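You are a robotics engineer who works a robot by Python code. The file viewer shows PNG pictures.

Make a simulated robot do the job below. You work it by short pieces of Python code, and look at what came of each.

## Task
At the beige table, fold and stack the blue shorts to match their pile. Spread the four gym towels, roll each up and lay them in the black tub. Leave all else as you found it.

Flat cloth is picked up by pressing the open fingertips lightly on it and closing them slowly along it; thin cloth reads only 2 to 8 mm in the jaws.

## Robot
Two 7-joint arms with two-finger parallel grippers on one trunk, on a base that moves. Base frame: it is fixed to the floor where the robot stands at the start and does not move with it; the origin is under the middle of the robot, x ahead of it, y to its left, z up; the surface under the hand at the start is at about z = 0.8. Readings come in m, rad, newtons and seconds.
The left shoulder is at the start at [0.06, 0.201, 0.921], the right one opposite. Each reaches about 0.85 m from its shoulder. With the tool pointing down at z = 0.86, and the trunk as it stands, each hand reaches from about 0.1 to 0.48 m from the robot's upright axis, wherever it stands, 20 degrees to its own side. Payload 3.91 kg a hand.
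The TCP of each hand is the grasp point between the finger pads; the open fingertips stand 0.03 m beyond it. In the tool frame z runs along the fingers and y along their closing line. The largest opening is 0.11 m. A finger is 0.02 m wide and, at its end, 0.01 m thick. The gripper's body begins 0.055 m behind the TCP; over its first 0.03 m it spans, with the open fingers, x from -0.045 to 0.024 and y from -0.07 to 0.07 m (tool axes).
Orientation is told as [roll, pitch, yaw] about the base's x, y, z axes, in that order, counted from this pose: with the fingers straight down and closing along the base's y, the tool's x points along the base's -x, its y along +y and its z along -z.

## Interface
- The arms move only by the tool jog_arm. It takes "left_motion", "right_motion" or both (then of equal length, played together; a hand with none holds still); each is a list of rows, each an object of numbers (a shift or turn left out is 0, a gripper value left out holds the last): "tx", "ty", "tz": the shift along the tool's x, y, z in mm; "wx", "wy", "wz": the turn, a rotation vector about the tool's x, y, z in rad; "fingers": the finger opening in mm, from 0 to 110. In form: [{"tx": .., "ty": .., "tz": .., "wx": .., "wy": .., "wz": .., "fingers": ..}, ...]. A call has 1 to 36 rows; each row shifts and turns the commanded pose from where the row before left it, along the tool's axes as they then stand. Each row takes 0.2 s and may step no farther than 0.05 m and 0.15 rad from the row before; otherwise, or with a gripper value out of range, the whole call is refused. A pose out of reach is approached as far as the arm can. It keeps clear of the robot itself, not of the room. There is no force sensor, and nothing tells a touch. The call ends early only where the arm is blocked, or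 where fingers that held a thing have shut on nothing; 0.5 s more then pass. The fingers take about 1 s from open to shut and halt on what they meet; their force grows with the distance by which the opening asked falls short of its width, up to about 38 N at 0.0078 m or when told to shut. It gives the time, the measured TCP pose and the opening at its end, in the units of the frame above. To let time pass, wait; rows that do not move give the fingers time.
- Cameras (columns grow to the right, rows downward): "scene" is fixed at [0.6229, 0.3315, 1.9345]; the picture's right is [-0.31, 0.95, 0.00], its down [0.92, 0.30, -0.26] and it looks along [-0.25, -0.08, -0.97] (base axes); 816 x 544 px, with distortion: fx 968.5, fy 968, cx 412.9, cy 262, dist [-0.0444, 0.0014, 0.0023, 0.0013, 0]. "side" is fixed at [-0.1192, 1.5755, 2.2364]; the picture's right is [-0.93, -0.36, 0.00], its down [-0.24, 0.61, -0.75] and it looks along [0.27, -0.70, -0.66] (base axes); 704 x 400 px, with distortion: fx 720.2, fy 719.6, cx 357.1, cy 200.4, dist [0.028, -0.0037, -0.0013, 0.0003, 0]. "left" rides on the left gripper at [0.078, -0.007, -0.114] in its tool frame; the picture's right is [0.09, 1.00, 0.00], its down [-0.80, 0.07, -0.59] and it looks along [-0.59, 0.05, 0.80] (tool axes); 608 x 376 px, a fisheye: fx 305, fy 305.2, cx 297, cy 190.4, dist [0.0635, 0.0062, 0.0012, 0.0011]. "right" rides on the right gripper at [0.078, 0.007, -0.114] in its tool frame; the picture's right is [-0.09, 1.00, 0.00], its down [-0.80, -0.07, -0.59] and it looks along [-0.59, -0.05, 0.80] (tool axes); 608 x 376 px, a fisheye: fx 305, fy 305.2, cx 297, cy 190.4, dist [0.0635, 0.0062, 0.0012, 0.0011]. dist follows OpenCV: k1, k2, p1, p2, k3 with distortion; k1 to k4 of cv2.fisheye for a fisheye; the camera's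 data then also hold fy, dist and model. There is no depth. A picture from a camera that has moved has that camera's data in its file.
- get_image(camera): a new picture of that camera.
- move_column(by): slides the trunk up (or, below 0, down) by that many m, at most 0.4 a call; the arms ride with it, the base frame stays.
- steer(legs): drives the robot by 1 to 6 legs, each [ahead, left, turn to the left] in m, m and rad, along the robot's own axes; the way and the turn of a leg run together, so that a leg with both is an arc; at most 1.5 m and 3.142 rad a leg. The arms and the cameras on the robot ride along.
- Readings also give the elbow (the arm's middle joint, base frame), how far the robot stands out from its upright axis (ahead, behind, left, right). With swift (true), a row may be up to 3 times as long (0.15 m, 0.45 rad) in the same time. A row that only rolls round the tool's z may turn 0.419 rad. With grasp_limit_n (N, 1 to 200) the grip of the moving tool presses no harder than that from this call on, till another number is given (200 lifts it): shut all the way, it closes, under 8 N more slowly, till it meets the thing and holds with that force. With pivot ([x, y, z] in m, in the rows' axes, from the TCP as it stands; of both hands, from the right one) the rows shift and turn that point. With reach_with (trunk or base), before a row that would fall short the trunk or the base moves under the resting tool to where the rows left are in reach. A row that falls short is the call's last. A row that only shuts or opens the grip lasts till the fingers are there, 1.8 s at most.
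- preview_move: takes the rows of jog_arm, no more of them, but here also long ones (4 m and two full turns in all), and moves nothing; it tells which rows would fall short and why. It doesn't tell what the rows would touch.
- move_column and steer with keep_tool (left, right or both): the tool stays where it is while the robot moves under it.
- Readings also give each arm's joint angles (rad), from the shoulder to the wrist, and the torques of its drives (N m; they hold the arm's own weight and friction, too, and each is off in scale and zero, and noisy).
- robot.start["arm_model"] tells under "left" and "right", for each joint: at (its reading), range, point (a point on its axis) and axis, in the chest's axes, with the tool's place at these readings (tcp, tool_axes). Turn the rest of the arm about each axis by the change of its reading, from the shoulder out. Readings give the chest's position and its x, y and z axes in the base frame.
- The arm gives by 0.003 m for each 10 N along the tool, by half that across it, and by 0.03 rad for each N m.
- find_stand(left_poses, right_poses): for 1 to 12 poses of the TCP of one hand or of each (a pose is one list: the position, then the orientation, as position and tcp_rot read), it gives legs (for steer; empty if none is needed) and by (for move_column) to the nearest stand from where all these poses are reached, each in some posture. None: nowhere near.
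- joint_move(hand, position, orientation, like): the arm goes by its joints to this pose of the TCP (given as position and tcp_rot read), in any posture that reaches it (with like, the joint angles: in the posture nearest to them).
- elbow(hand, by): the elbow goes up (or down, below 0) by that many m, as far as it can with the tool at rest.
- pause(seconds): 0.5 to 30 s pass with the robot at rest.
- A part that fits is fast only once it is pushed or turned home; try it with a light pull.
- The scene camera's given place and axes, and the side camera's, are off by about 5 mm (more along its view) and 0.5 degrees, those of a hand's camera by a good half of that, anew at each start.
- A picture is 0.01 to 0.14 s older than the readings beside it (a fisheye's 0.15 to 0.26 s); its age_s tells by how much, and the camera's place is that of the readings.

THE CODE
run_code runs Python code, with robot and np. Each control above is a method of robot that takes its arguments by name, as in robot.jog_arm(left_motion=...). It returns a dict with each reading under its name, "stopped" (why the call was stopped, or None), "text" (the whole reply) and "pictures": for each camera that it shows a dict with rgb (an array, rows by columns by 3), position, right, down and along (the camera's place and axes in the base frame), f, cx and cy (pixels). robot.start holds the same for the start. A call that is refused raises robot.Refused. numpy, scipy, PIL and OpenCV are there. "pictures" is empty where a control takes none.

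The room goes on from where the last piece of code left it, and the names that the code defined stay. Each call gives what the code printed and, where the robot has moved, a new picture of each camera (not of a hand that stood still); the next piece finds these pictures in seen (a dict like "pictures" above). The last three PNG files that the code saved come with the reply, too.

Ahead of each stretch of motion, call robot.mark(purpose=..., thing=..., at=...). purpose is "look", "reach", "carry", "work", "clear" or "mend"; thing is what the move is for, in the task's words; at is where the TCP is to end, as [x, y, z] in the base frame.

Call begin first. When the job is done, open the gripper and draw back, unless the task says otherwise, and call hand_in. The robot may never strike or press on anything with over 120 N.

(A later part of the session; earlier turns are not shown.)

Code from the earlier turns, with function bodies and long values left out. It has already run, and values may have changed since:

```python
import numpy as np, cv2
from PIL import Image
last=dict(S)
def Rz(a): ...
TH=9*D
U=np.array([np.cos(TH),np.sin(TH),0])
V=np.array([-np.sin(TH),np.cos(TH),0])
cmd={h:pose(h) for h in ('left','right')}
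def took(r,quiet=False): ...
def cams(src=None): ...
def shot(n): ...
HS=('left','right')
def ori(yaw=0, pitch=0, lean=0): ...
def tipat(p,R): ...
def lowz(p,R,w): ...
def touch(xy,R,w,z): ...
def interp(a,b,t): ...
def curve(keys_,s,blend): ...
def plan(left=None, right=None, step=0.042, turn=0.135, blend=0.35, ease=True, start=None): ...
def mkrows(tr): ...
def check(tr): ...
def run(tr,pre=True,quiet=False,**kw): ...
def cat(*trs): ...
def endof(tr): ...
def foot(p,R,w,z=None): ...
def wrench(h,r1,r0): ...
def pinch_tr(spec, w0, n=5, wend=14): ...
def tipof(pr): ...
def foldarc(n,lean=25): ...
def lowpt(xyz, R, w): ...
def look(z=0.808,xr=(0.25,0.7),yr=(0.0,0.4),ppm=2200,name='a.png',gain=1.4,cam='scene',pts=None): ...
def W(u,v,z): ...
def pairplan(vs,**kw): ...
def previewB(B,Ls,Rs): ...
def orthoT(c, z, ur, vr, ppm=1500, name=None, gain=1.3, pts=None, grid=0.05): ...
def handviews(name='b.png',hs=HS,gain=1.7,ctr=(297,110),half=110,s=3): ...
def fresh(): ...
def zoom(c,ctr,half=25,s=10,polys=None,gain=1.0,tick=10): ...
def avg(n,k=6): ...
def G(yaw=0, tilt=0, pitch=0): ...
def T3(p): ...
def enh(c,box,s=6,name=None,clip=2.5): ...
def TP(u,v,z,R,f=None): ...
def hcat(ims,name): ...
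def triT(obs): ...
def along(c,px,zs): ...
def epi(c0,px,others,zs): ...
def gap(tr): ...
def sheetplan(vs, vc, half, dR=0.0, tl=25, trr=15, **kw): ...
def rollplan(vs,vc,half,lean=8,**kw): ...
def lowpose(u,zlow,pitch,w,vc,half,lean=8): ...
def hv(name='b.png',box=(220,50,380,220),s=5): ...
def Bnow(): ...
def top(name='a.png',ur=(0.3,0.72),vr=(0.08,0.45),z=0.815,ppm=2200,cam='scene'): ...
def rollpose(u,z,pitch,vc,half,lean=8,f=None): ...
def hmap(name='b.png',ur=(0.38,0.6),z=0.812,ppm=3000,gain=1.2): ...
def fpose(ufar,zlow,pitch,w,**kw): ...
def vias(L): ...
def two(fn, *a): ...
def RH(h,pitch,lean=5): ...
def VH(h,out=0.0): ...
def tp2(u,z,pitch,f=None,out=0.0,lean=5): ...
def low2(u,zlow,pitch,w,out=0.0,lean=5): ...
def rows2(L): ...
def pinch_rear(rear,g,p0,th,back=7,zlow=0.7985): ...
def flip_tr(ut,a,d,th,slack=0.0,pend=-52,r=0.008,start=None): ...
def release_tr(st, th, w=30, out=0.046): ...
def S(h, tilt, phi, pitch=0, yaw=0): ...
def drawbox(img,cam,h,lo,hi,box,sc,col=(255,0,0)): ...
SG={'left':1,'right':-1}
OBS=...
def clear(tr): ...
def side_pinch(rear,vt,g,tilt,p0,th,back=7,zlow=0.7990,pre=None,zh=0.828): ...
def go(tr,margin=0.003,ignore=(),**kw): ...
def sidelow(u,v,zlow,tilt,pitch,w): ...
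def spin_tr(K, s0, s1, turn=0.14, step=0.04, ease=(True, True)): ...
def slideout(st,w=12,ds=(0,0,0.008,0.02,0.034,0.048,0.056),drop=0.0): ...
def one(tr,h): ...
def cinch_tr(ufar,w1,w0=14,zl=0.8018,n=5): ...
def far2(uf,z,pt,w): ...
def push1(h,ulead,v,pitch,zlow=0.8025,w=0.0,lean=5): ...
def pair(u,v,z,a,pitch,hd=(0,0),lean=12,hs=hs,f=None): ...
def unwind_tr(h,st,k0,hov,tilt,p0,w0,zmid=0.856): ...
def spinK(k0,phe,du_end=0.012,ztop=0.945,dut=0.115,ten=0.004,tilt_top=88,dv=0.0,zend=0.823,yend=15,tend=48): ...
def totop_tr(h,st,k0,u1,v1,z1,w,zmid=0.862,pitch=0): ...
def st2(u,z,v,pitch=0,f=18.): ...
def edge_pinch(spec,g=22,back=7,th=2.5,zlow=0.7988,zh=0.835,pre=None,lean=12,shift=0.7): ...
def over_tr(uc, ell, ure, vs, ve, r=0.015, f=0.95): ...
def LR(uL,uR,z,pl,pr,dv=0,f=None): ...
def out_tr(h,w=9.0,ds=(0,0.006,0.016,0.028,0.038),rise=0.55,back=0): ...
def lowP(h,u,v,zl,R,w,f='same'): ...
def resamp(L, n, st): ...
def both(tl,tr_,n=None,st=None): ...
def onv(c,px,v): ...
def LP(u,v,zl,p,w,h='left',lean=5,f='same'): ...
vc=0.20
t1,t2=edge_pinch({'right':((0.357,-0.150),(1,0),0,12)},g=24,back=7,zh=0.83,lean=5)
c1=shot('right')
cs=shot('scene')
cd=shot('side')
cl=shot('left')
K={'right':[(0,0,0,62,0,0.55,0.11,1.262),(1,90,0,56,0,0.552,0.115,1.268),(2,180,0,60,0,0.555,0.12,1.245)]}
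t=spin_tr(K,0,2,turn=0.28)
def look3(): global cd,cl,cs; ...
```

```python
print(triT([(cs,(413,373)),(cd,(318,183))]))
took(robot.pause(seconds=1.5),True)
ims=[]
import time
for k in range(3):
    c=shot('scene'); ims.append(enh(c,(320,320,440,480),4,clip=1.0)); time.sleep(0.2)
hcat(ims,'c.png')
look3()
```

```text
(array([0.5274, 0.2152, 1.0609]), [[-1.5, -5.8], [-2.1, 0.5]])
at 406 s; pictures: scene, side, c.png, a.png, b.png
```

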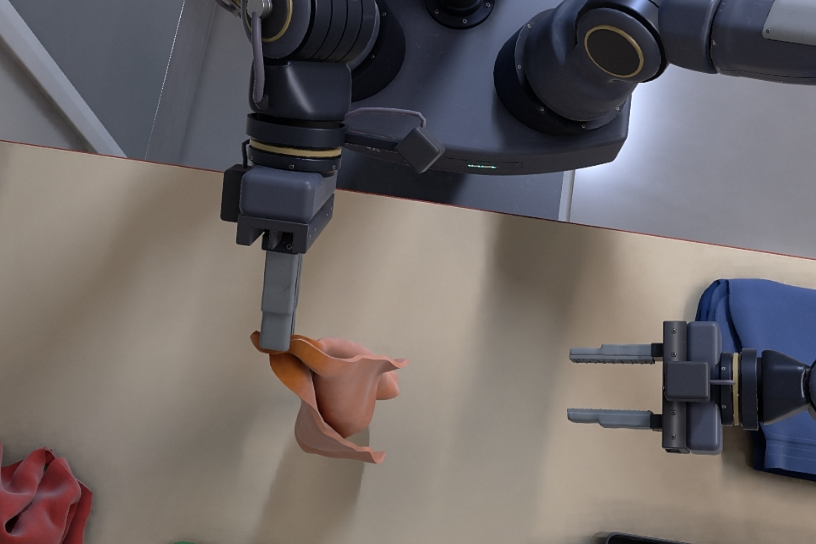

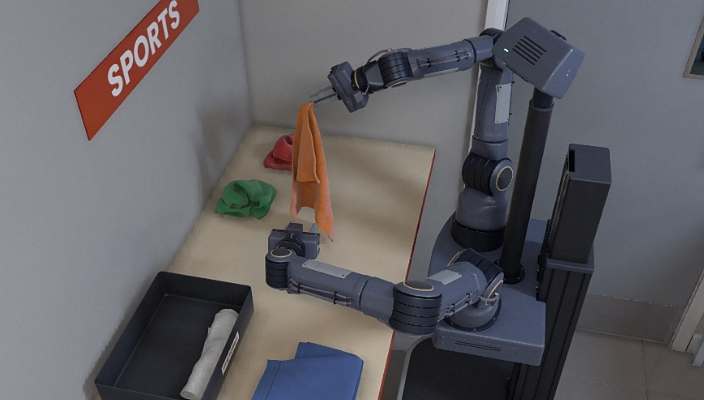

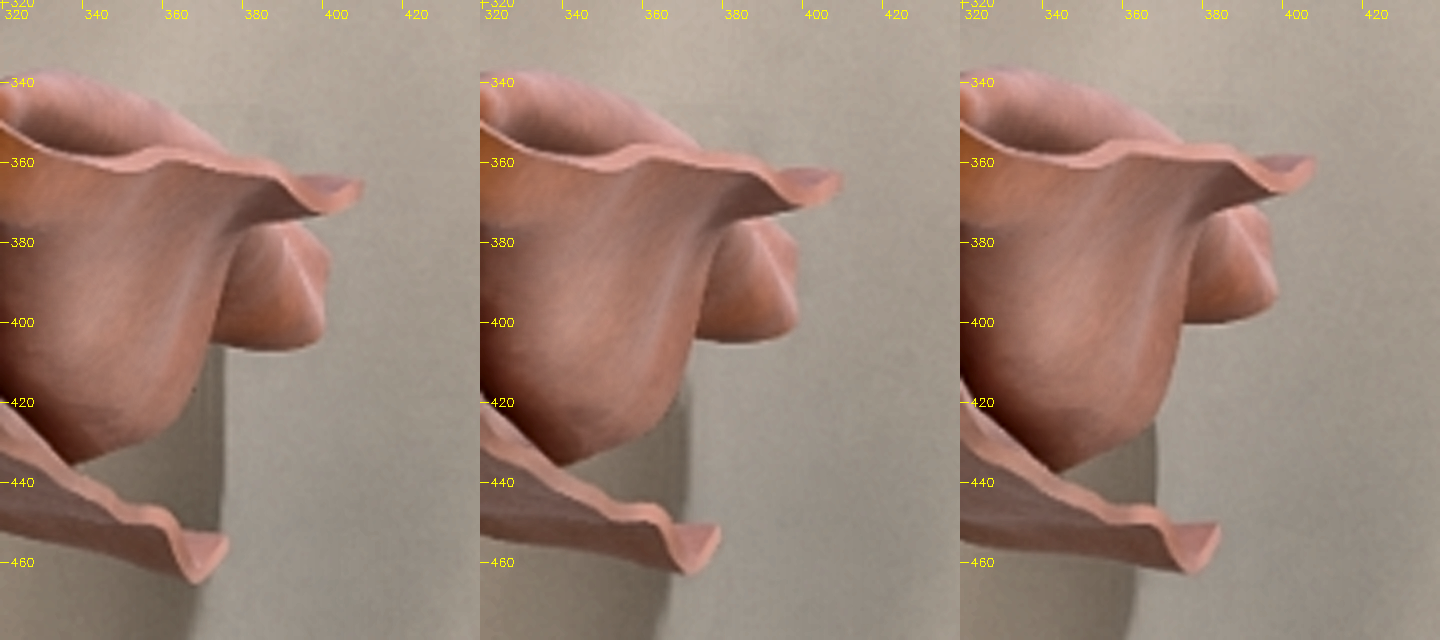

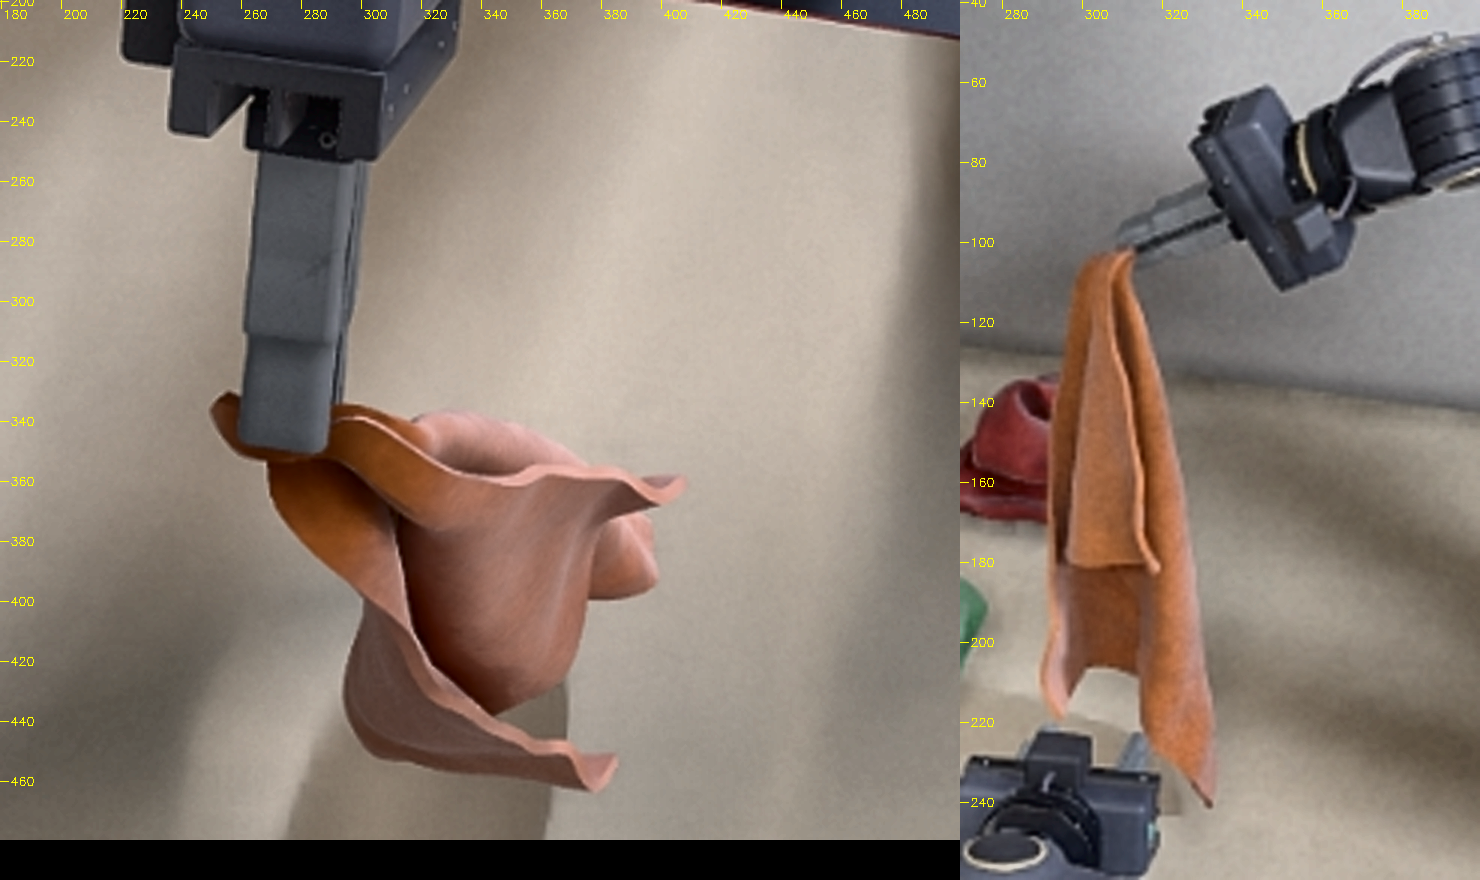

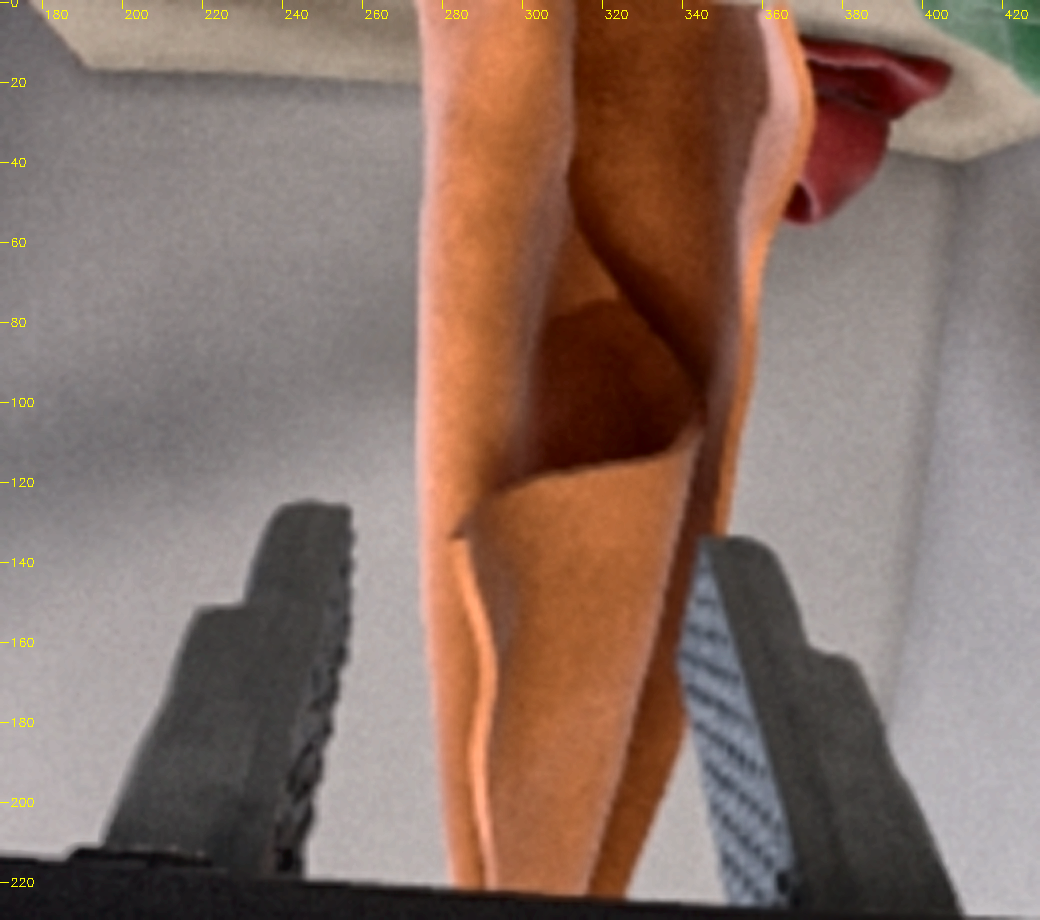

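```python
pc,e=triT([(cs,(408,361)),(cd,(319,183)),(cl,(283,135))]); print(pc,e)
print(triT([(cs,(378,375)),(cl,(305,119))]),triT([(cs,(389,358)),(cl,(291,170))]))
print(np.linalg.norm(pc-T3(tipof(cmd['right']))))
```

```text
[0.5205 0.2115 1.0614] [[0.6, -1.9], [-0.1, -0.2], [1.5, -0.6]]
(array([0.5401, 0.1859, 1.0461]), [[-0.1, 3.5], [-3.0, 0.2]]) (array([0.5302, 0.1956, 1.1019]), [[-0.1, 1.5], [-1.2, 0.1]])
0.20801793191934217
at 406 s; pictures: none, as the robot has not moved
```

```python
Rg=G(-70,70,0); tg=np.array([0.534,0.186,1.0635]); d=Rz(-TH)@Rg[:,2]; print(d)
t=plan(left=[TP(*(tg-0.07*d),Rg,40.),TP(*tg,Rg,40.)],step=[0.04,0.022])
robot.mark(purpose='reach',thing='orange towel',at=t['left'][-1][0].tolist())
go(t,quiet=True)
cs=shot('scene'); cl=shot('left'); hcat([enh(cs,(320,300,480,480),5,clip=1.0),enh(cl,(200,40,400,230),4,clip=1.5)],'a.png')
```

```text
[ 0.3214 -0.883  -0.342 ]
clearance {}
at 408 s; pictures: scene, left, side, a.png
```

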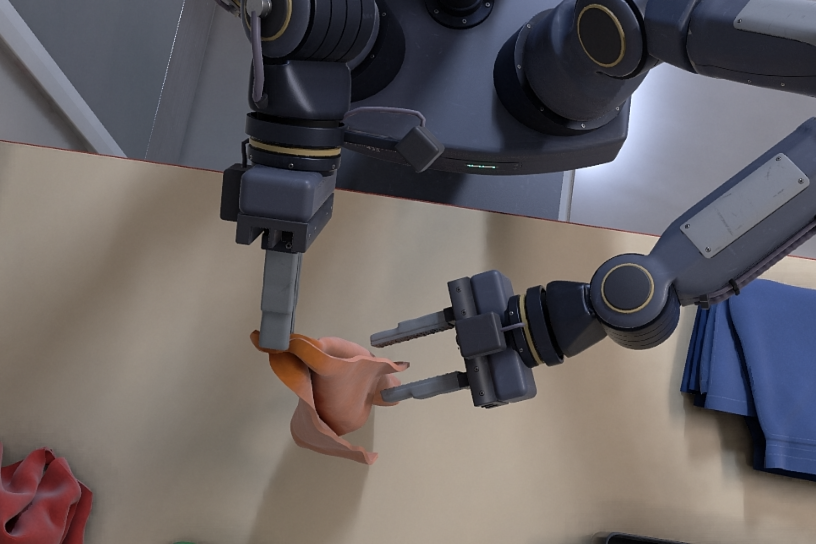

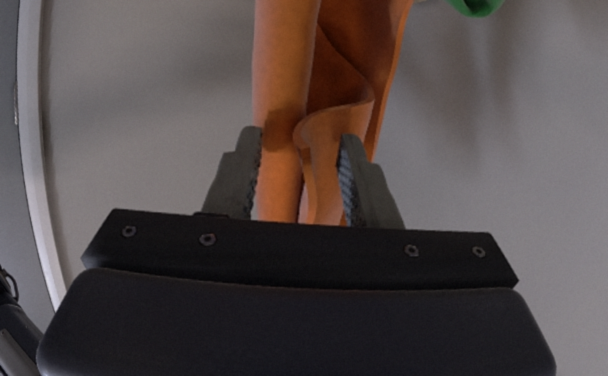

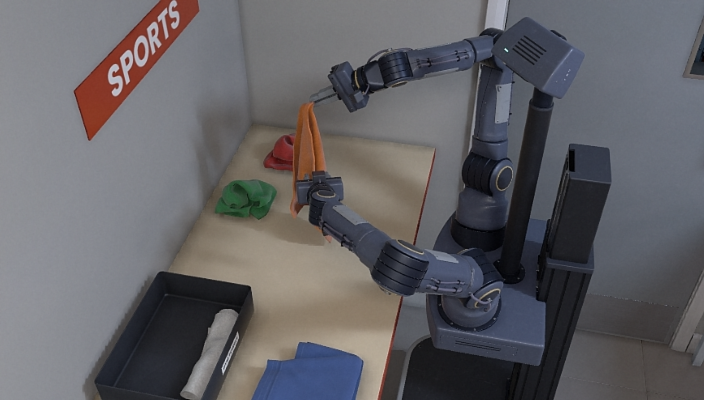

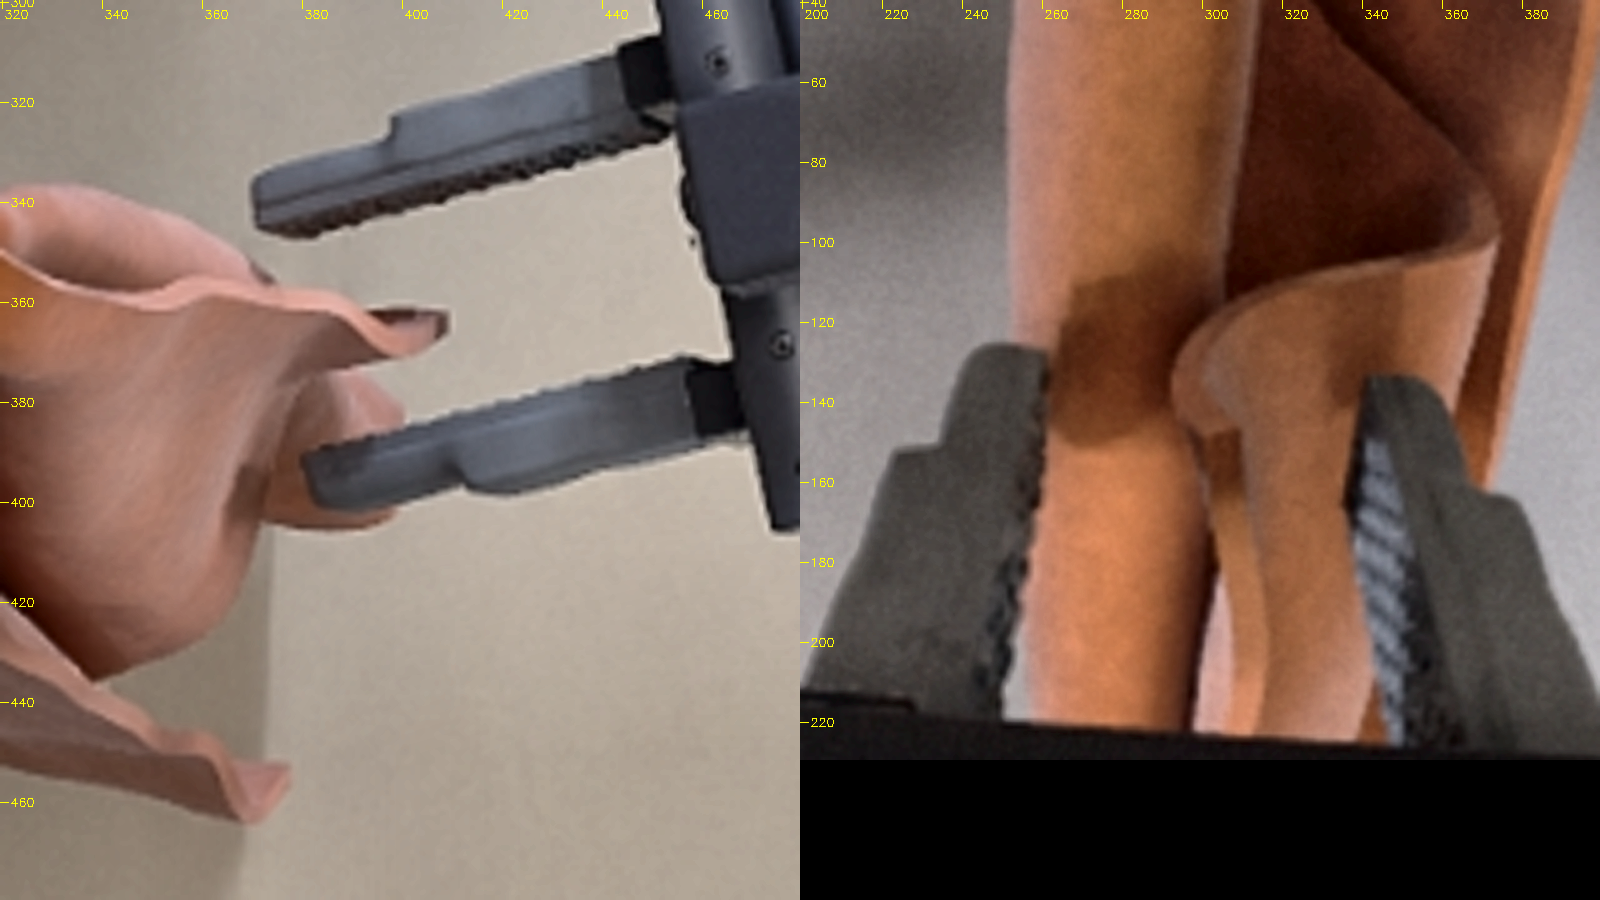

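```python
p,R=cmd['left']
run({'left':[(p,R,0.0)]},pre=False)
def pairF(u,v,z,pitch,hs,lean=(12,12),flip=(0,0),f=None,du=(0,0),dz=(0,0)):
    return tuple(TP(u+du[i],v+SG[h]*hs,z+dz[i],S(h,lean[i],180*flip[i],pitch),f) for i,h in enumerate(HS))
FL=(0,1)
e=pairF(0.64,vc,1.235,52,0.104,(18,8),FL)
m=(TP(0.575,0.285,1.14,G(-82,48,24)),TP(0.59,0.112,1.245,S('right',3,180,57)))
t=plan(**vias([m,e]),step=0.03)
print(gap(t).round(3))
robot.mark(purpose='work',thing='orange towel',at=t['left'][-1][0].tolist())
go(t)
def look2():
    global cs,cd
    cs=shot('scene'); cd=shot('side')
    hcat([enh(cs,(160,330,620,544),2,clip=1.2),enh(cd,(200,60,360,290),4,clip=1.5)],'a.png')
look2()
```

```text
t=408.7 base [0.0094, 0.2052, 0.149] chest z 1.0022
  left [0.4841 0.292  1.0737] err mm [-0.6  0.1 -0.1] rot err [-0.001 -0.005 -0.001] grip 0.0029 elbow [0.149, 0.644, 1.221] tq [-5.52, -15.36, 5.54, -4.83, 0.45, -0.05, 0.01]
  right [0.5038 0.2014 1.2601] err mm [0.1 0.1 0.1] rot err [-0.     0.002  0.002] grip 0.0049 elbow [0.134, -0.071, 1.328] tq [-2.32, -3.71, 3.3, -6.31, -0.89, -0.77, 0.28]
[0.191 0.187 0.188 0.192 0.196 0.198 0.198 0.198 0.201 0.205 0.208]
clearance {}
t=411.7 base [0.0094, 0.2052, 0.149] chest z 1.0018
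  left [0.5604 0.407  1.2523] err mm [-0.5  1.  -0.3] rot err [-0.002  0.002  0.002] grip 0.0028 elbow [0.113, 0.552, 1.301] tq [-4.9, -15.45, 3.92, -6.68, -0.04, -0.76, -0.05]
  right [0.5943 0.1874 1.2541] err mm [-0.3  0.2  0.8] rot err [ 0.001 -0.003  0.001] grip 0.0048 elbow [0.179, -0.032, 1.328] tq [-3.89, -7.11, 2.73, -5.84, -0.21, -1.0, 0.19]
at 412 s; pictures: scene, right, left, side, a.png
```

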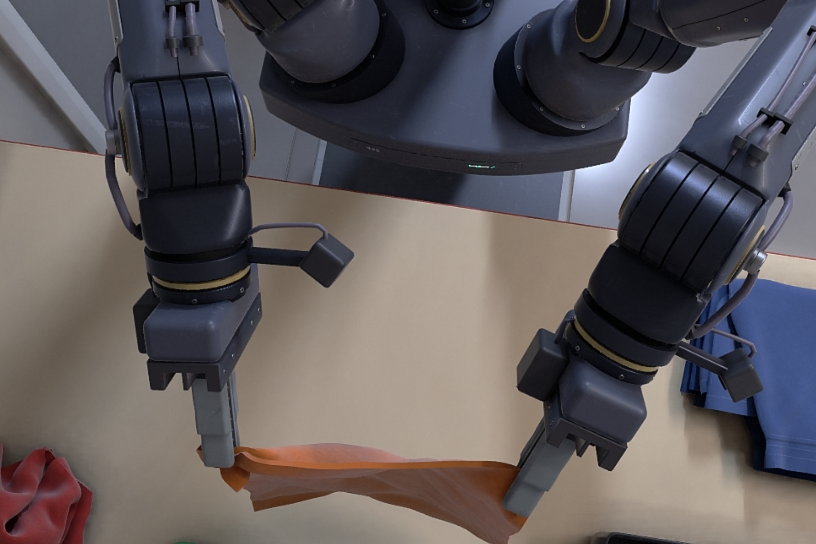

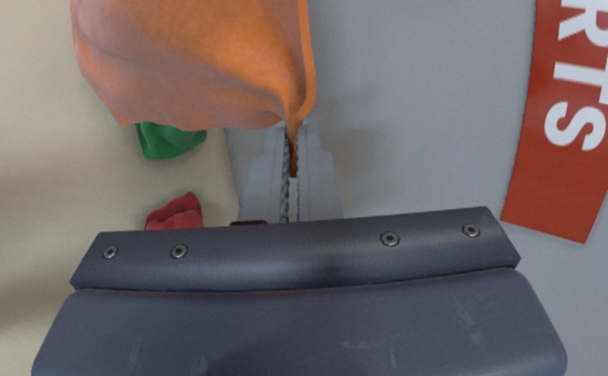

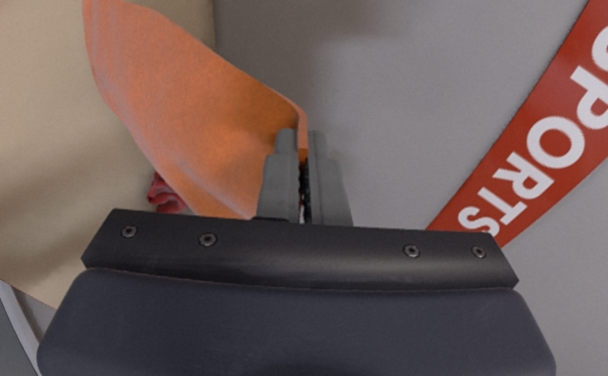

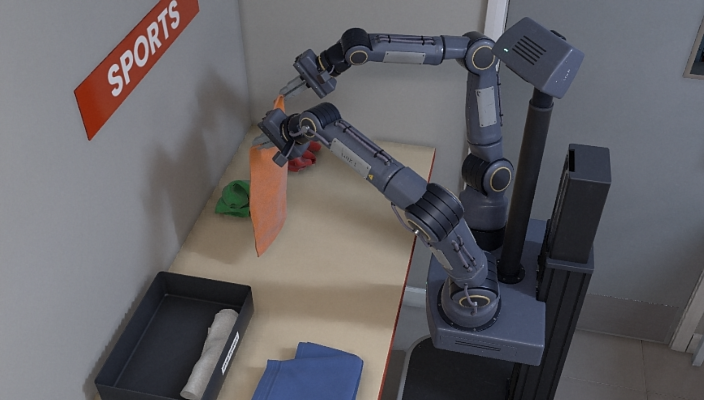

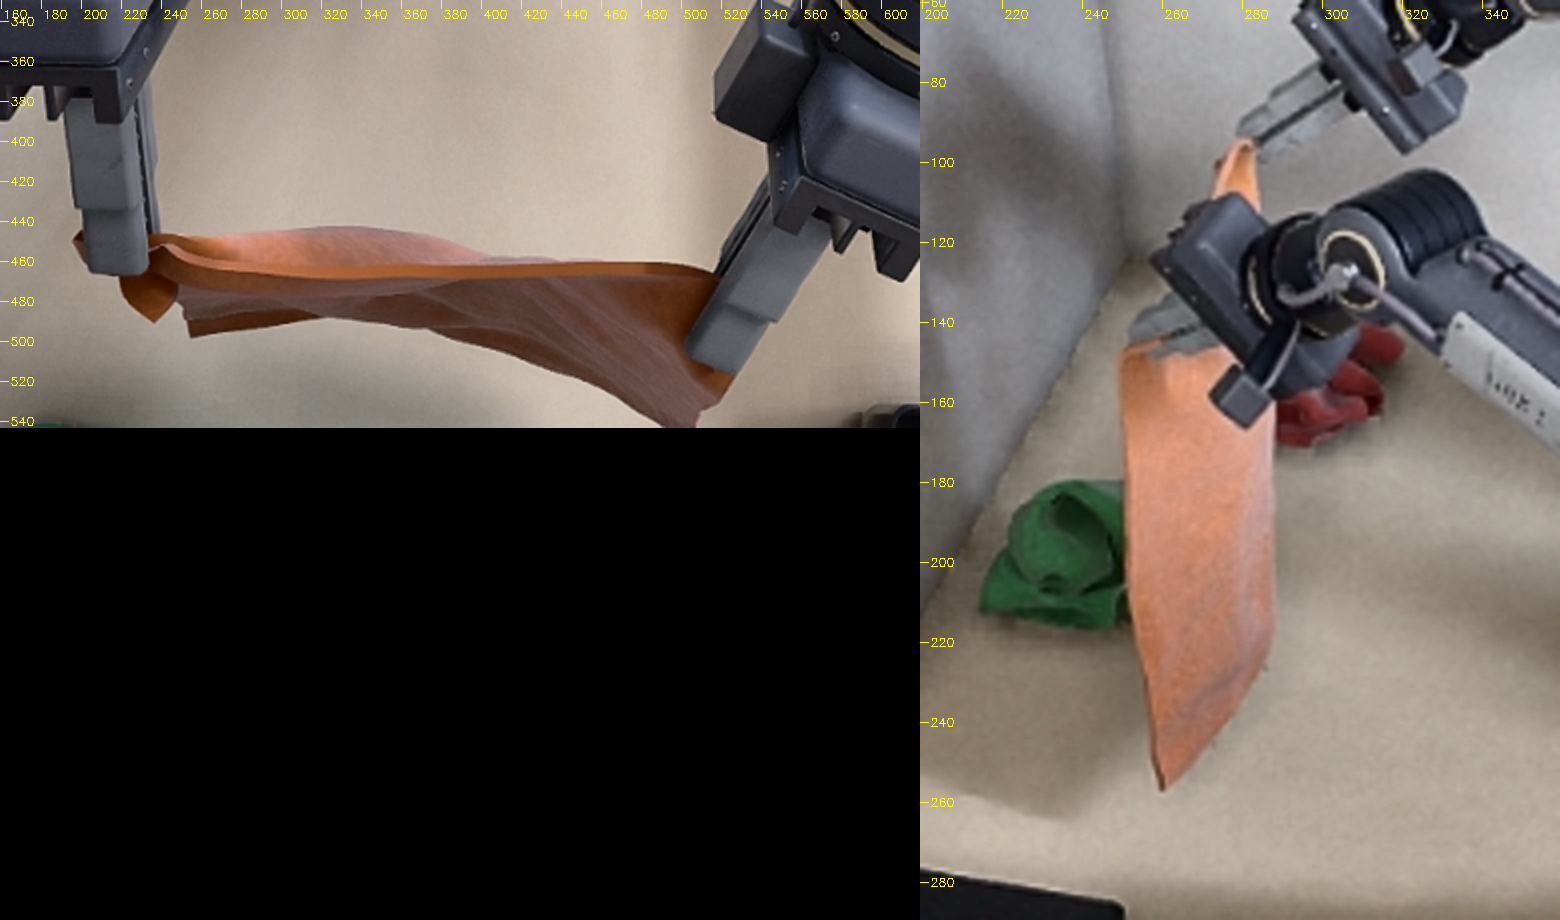

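```python
vt=0.208; hs_=0.105
L=[pairF(0.695,vt,1.215,51,hs_,(18,8),FL),pairF(0.668,vt,1.14,47,hs_,(18,8),FL),pairF(0.50,vt,0.972,28,hs_,(18,8),FL),pairF(0.374,vt,0.850,12,hs_,(20,10),FL),pairF(0.326,vt,0.815,6,hs_,(22,12),FL)]
t=plan(**vias(L),step=[0.025,0.028,0.034,0.03,0.02])
print(check(t))
robot.mark(purpose='work',thing='orange towel',at=t['left'][-1][0].tolist())
go(t,ignore=('table',))
top('a.png',ur=(0.27,0.76),vr=(0.02,0.40),z=0.805,ppm=1900)
hv('b.png',box=(160,0,440,230),s=3)
```

```text
every row is in reach
clearance {}
t=420.8 base [0.0094, 0.2052, 0.149] chest z 1.0017
  left [0.2684 0.3709 0.8427] err mm [0.  0.1 0. ] rot err [-0.     0.001 -0.   ] grip 0.0028 elbow [0.115, 0.582, 1.284] tq [-3.62, -9.65, 1.74, -1.82, 0.04, -0.11, 0.07]
  right [0.3046 0.1467 0.8448] err mm [0.8 0.6 0.6] rot err [ 0.001  0.004 -0.003] grip 0.0048 elbow [0.208, -0.021, 1.32] tq [-2.54, -4.44, 1.77, -2.19, 0.02, -0.22, 0.14]
at 421 s; pictures: scene, right, left, side, a.png, b.png
```

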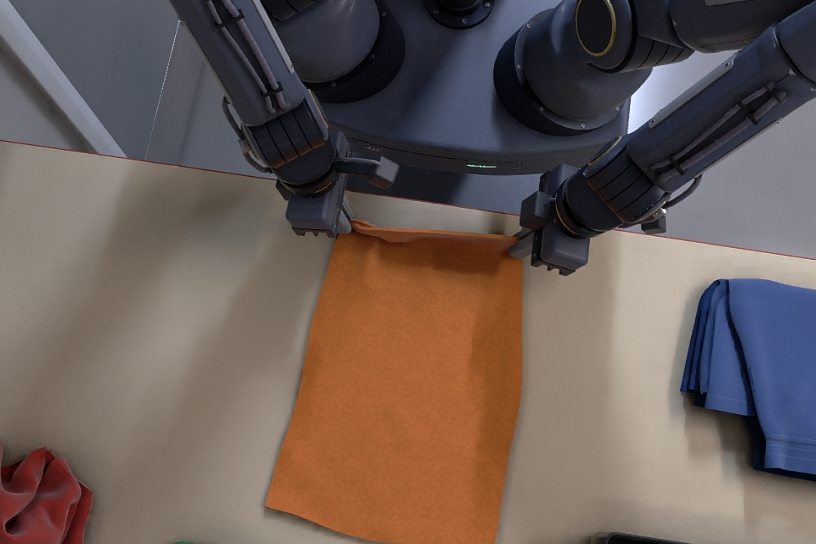

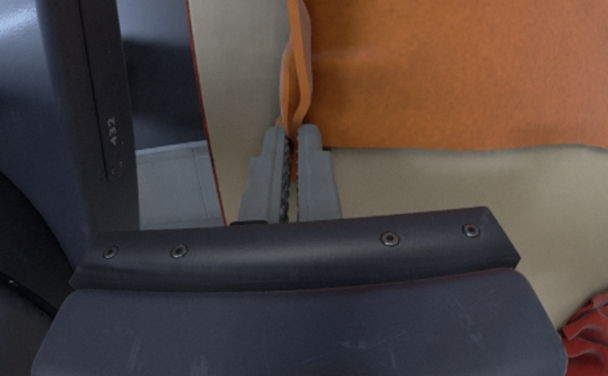

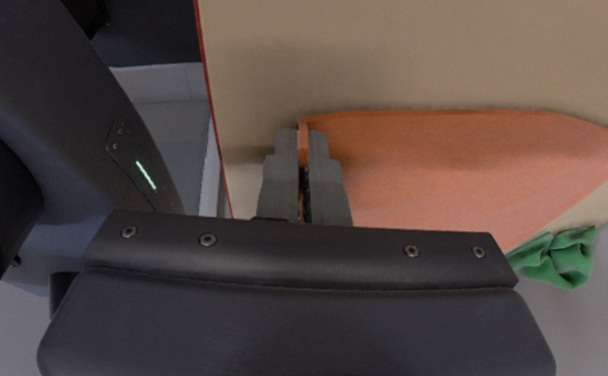

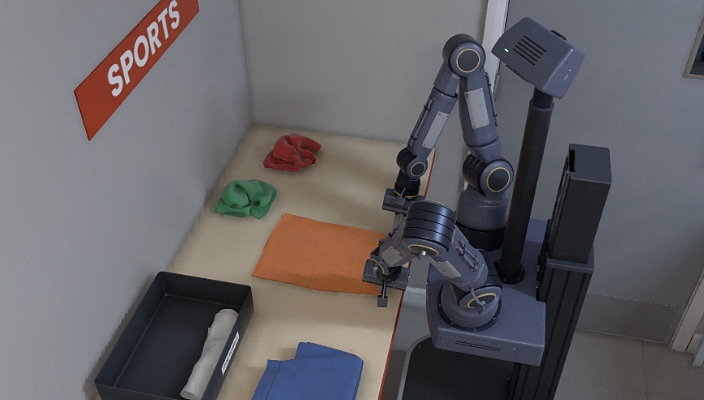

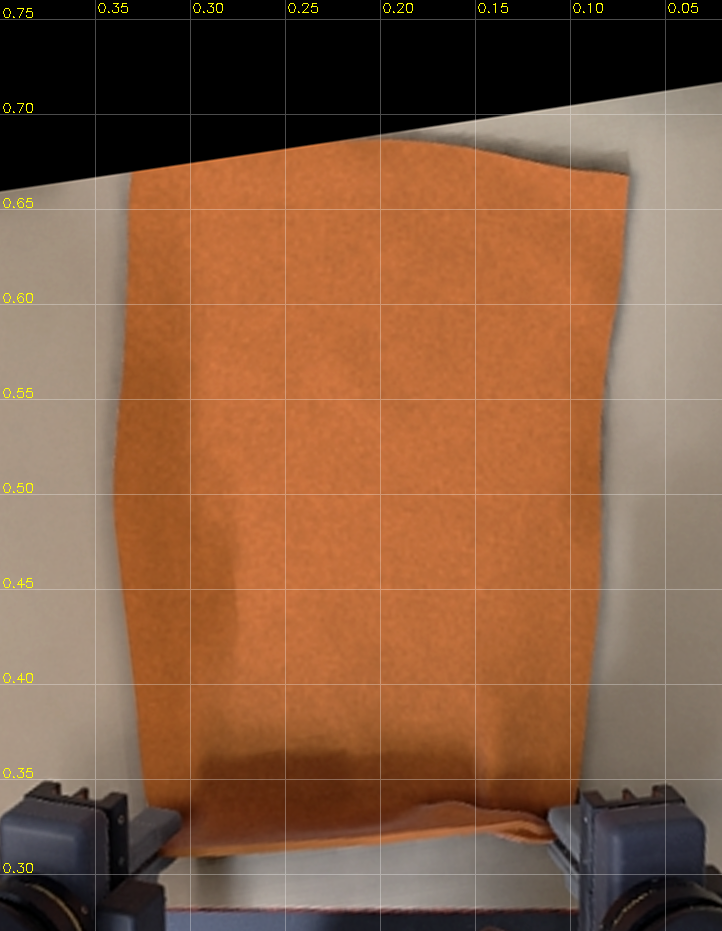

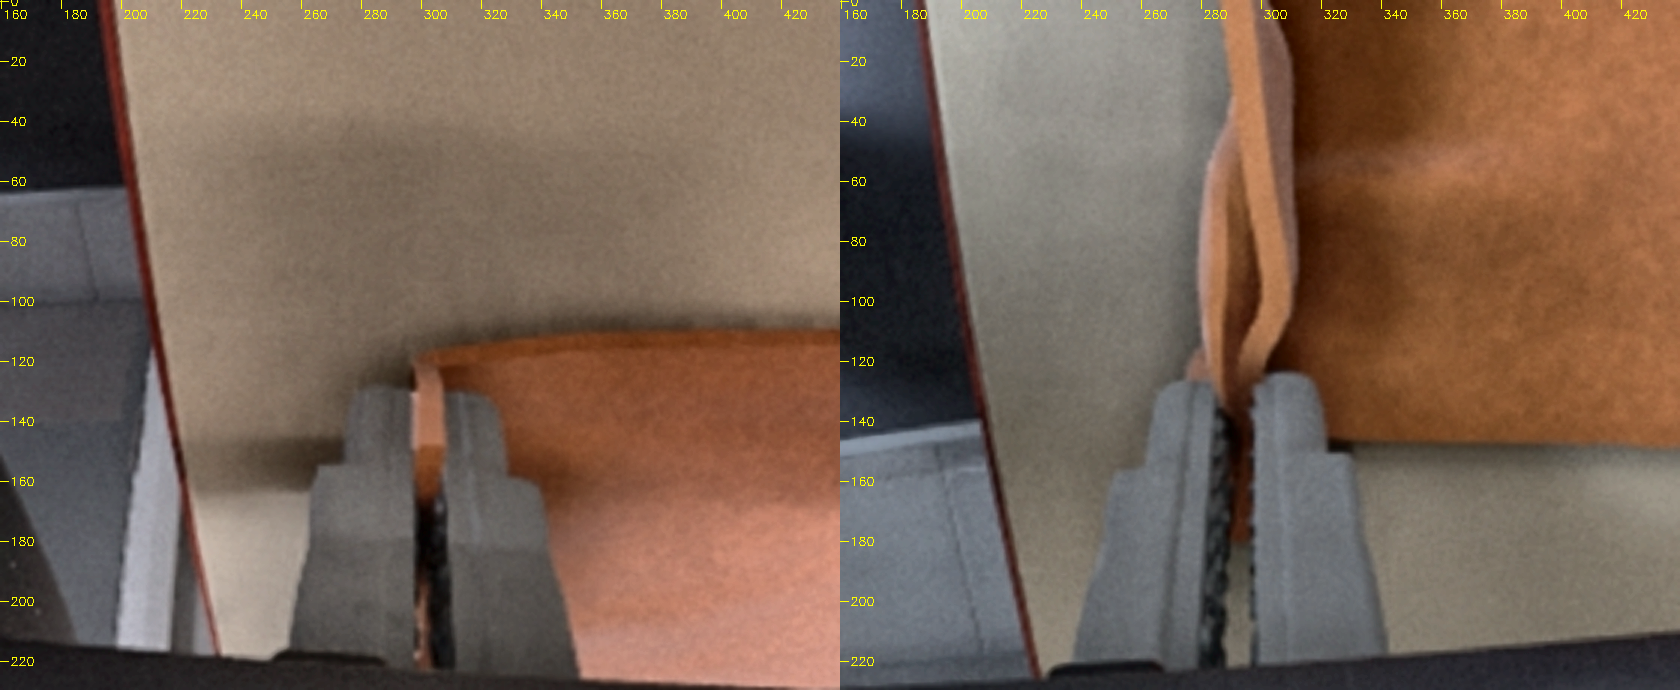

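```python
L=[pairF(0.40,vt,0.885,15,hs_,(20,10),FL),pairF(0.53,vt,1.005,31,hs_,(18,8),FL),pairF(0.675,vt,1.155,48,hs_,(18,8),FL),pairF(0.728,vt,1.198,52,hs_,(18,8),FL)]
t1=plan(**vias(L),step=[0.04,0.044,0.044,0.028])
L=[pairF(0.708,vt,1.135,47,hs_,(18,8),FL),pairF(0.538,vt,0.968,28,hs_,(18,8),FL,du=(0,-0.008)),pairF(0.410,vt,0.848,13,hs_,(20,10),FL,du=(0,-0.016)),pairF(0.358,vt,0.815,12,0.1045,(22,12),FL,du=(0,-0.026))]
t2=plan(**vias(L),step=[0.028,0.036,0.032,0.02],start=endof(t1))
t=cat(t1,t2); print(len(t['left']),gap(t).max(),check(t))
robot.mark(purpose='mend',thing='orange towel',at=t['left'][-1][0].tolist())
go(t,ignore=('table',))
top('a.png',ur=(0.27,0.76),vr=(0.02,0.40),z=0.805,ppm=1900)
hv('b.png',box=(160,0,440,230),s=3)
```

```text
34 0.21061101585624628 every row is in reach
clearance {}
t=427.9 base [0.0094, 0.2052, 0.149] chest z 1.0022
  left [0.2968 0.3755 0.8424] err mm [-0.4  0.6  0.2] rot err [ 0.    -0.002  0.002] grip 0.0028 elbow [0.125, 0.574, 1.286] tq [-3.68, -11.27, 2.44, -2.22, 0.19, -0.12, 0.07]
  right [0.3069 0.1475 0.8445] err mm [0.2 0.5 0.8] rot err [-0.003 -0.002 -0.001] grip 0.0043 elbow [0.195, -0.002, 1.326] tq [-1.58, -4.2, 2.19, -2.15, 0.16, -0.11, 0.11]
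at 428 s; pictures: scene, right, left, side, a.png, b.png
```

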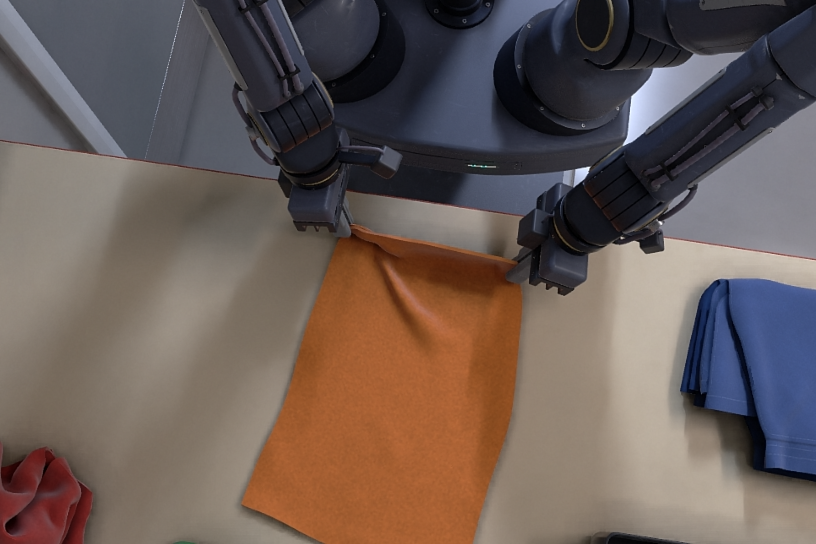

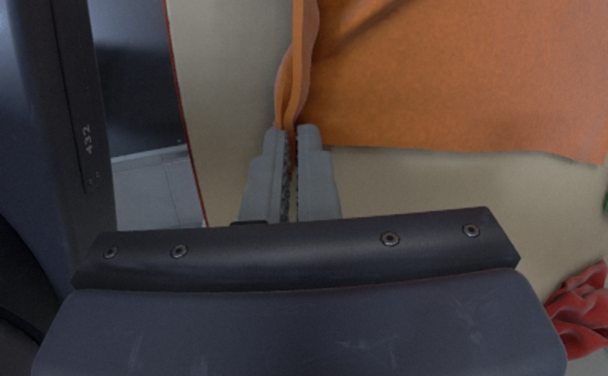

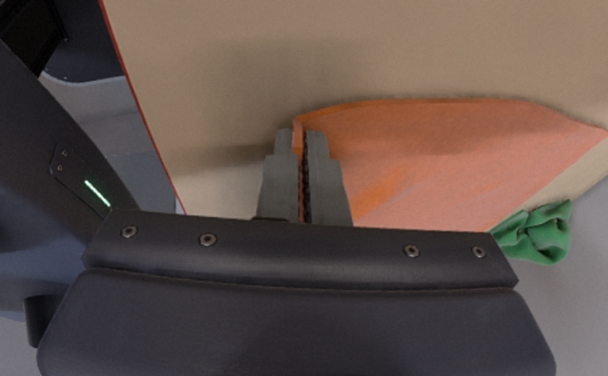

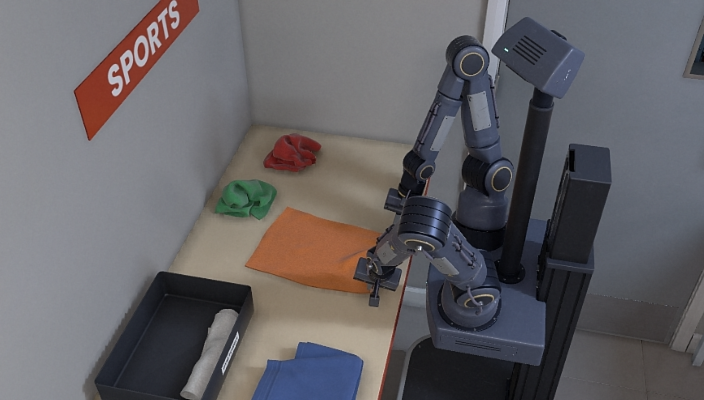

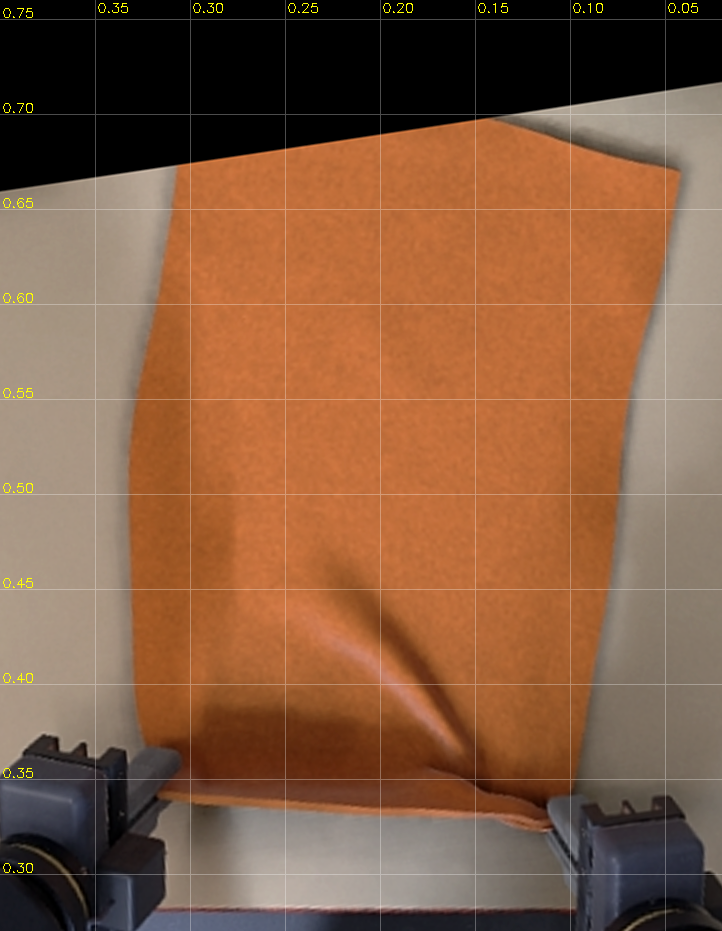

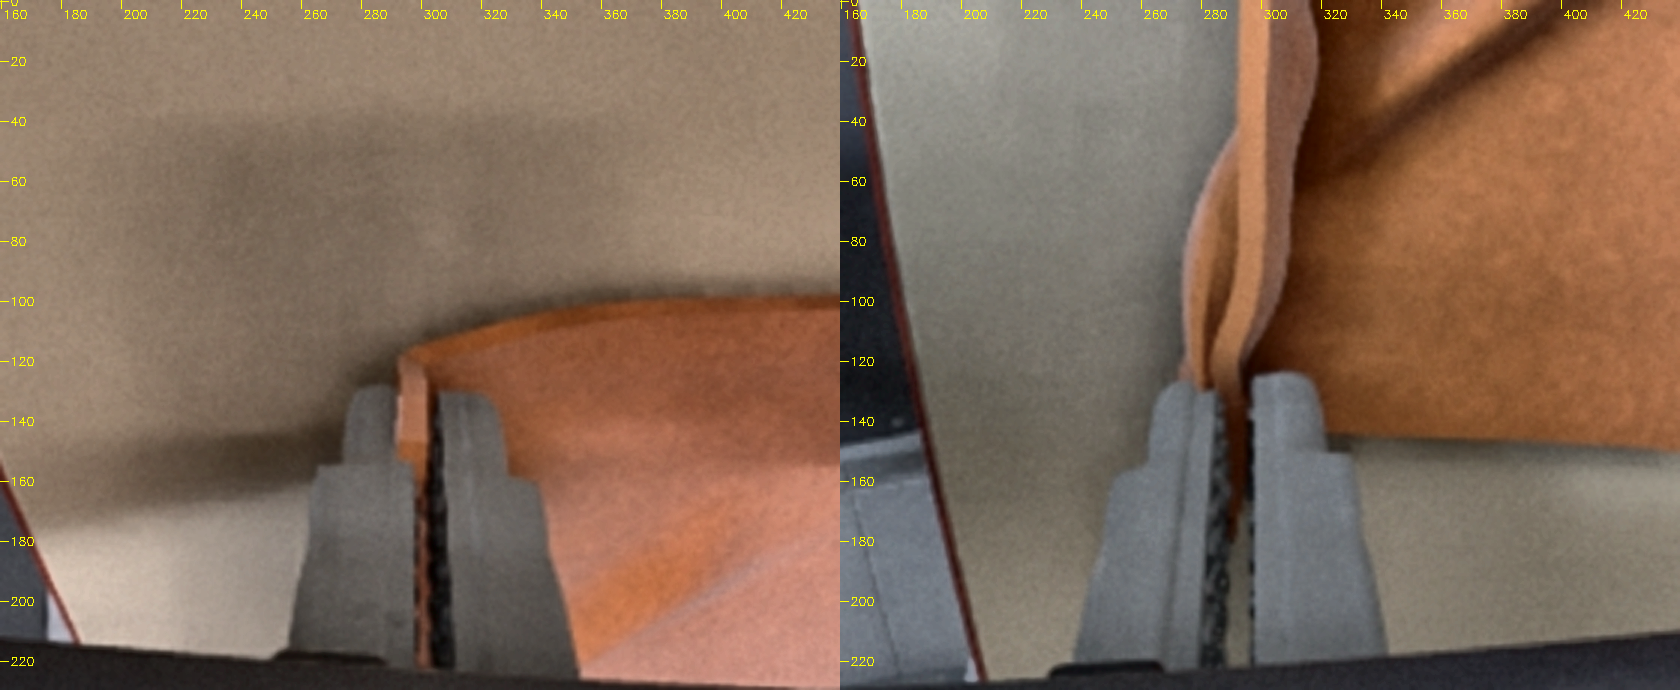

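```python
def shift(h,du=0,dv=0,dz=0,f=None,st=None):
    p,R=(st or cmd)[h]; return (p+U*du+V*dv+np.array([0,0,dz]),R,f)
t1=rows2([(shift('left',f=30.),shift('right',f=32.))]*2)
t2=plan(left=[shift('left',-0.010,0.008,0.02),shift('left',-0.016,0.02,0.05)],right=[shift('right',-0.006,-0.008,0.02),shift('right',-0.008,-0.02,0.05)],step=0.02)
robot.mark(purpose='clear',thing='orange towel',at=t2['left'][-1][0].tolist())
go(cat(t1,t2),ignore=('table',))
top('a.png',ur=(0.25,0.76),vr=(0.02,0.40),z=0.805,ppm=1900)
hv('b.png',box=(160,0,440,230),s=3)
```

```text
clearance {}
t=430.3 base [0.0094, 0.2052, 0.149] chest z 1.0018
  left [0.2783 0.3921 0.8916] err mm [-0.  -0.  -0.6] rot err [0.001 0.    0.001] grip 0.0298 elbow [0.037, 0.561, 1.306] tq [-3.04, -7.1, 1.92, -3.95, 0.09, -0.23, 0.02]
  right [0.3023 0.1264 0.8943] err mm [0.4 0.4 0.6] rot err [-0.003  0.    -0.002] grip 0.0323 elbow [0.134, -0.08, 1.325] tq [-1.55, -1.26, 2.3, -3.45, -0.06, -0.53, 0.09]
at 430 s; pictures: scene, right, left, side, a.png, b.png
```

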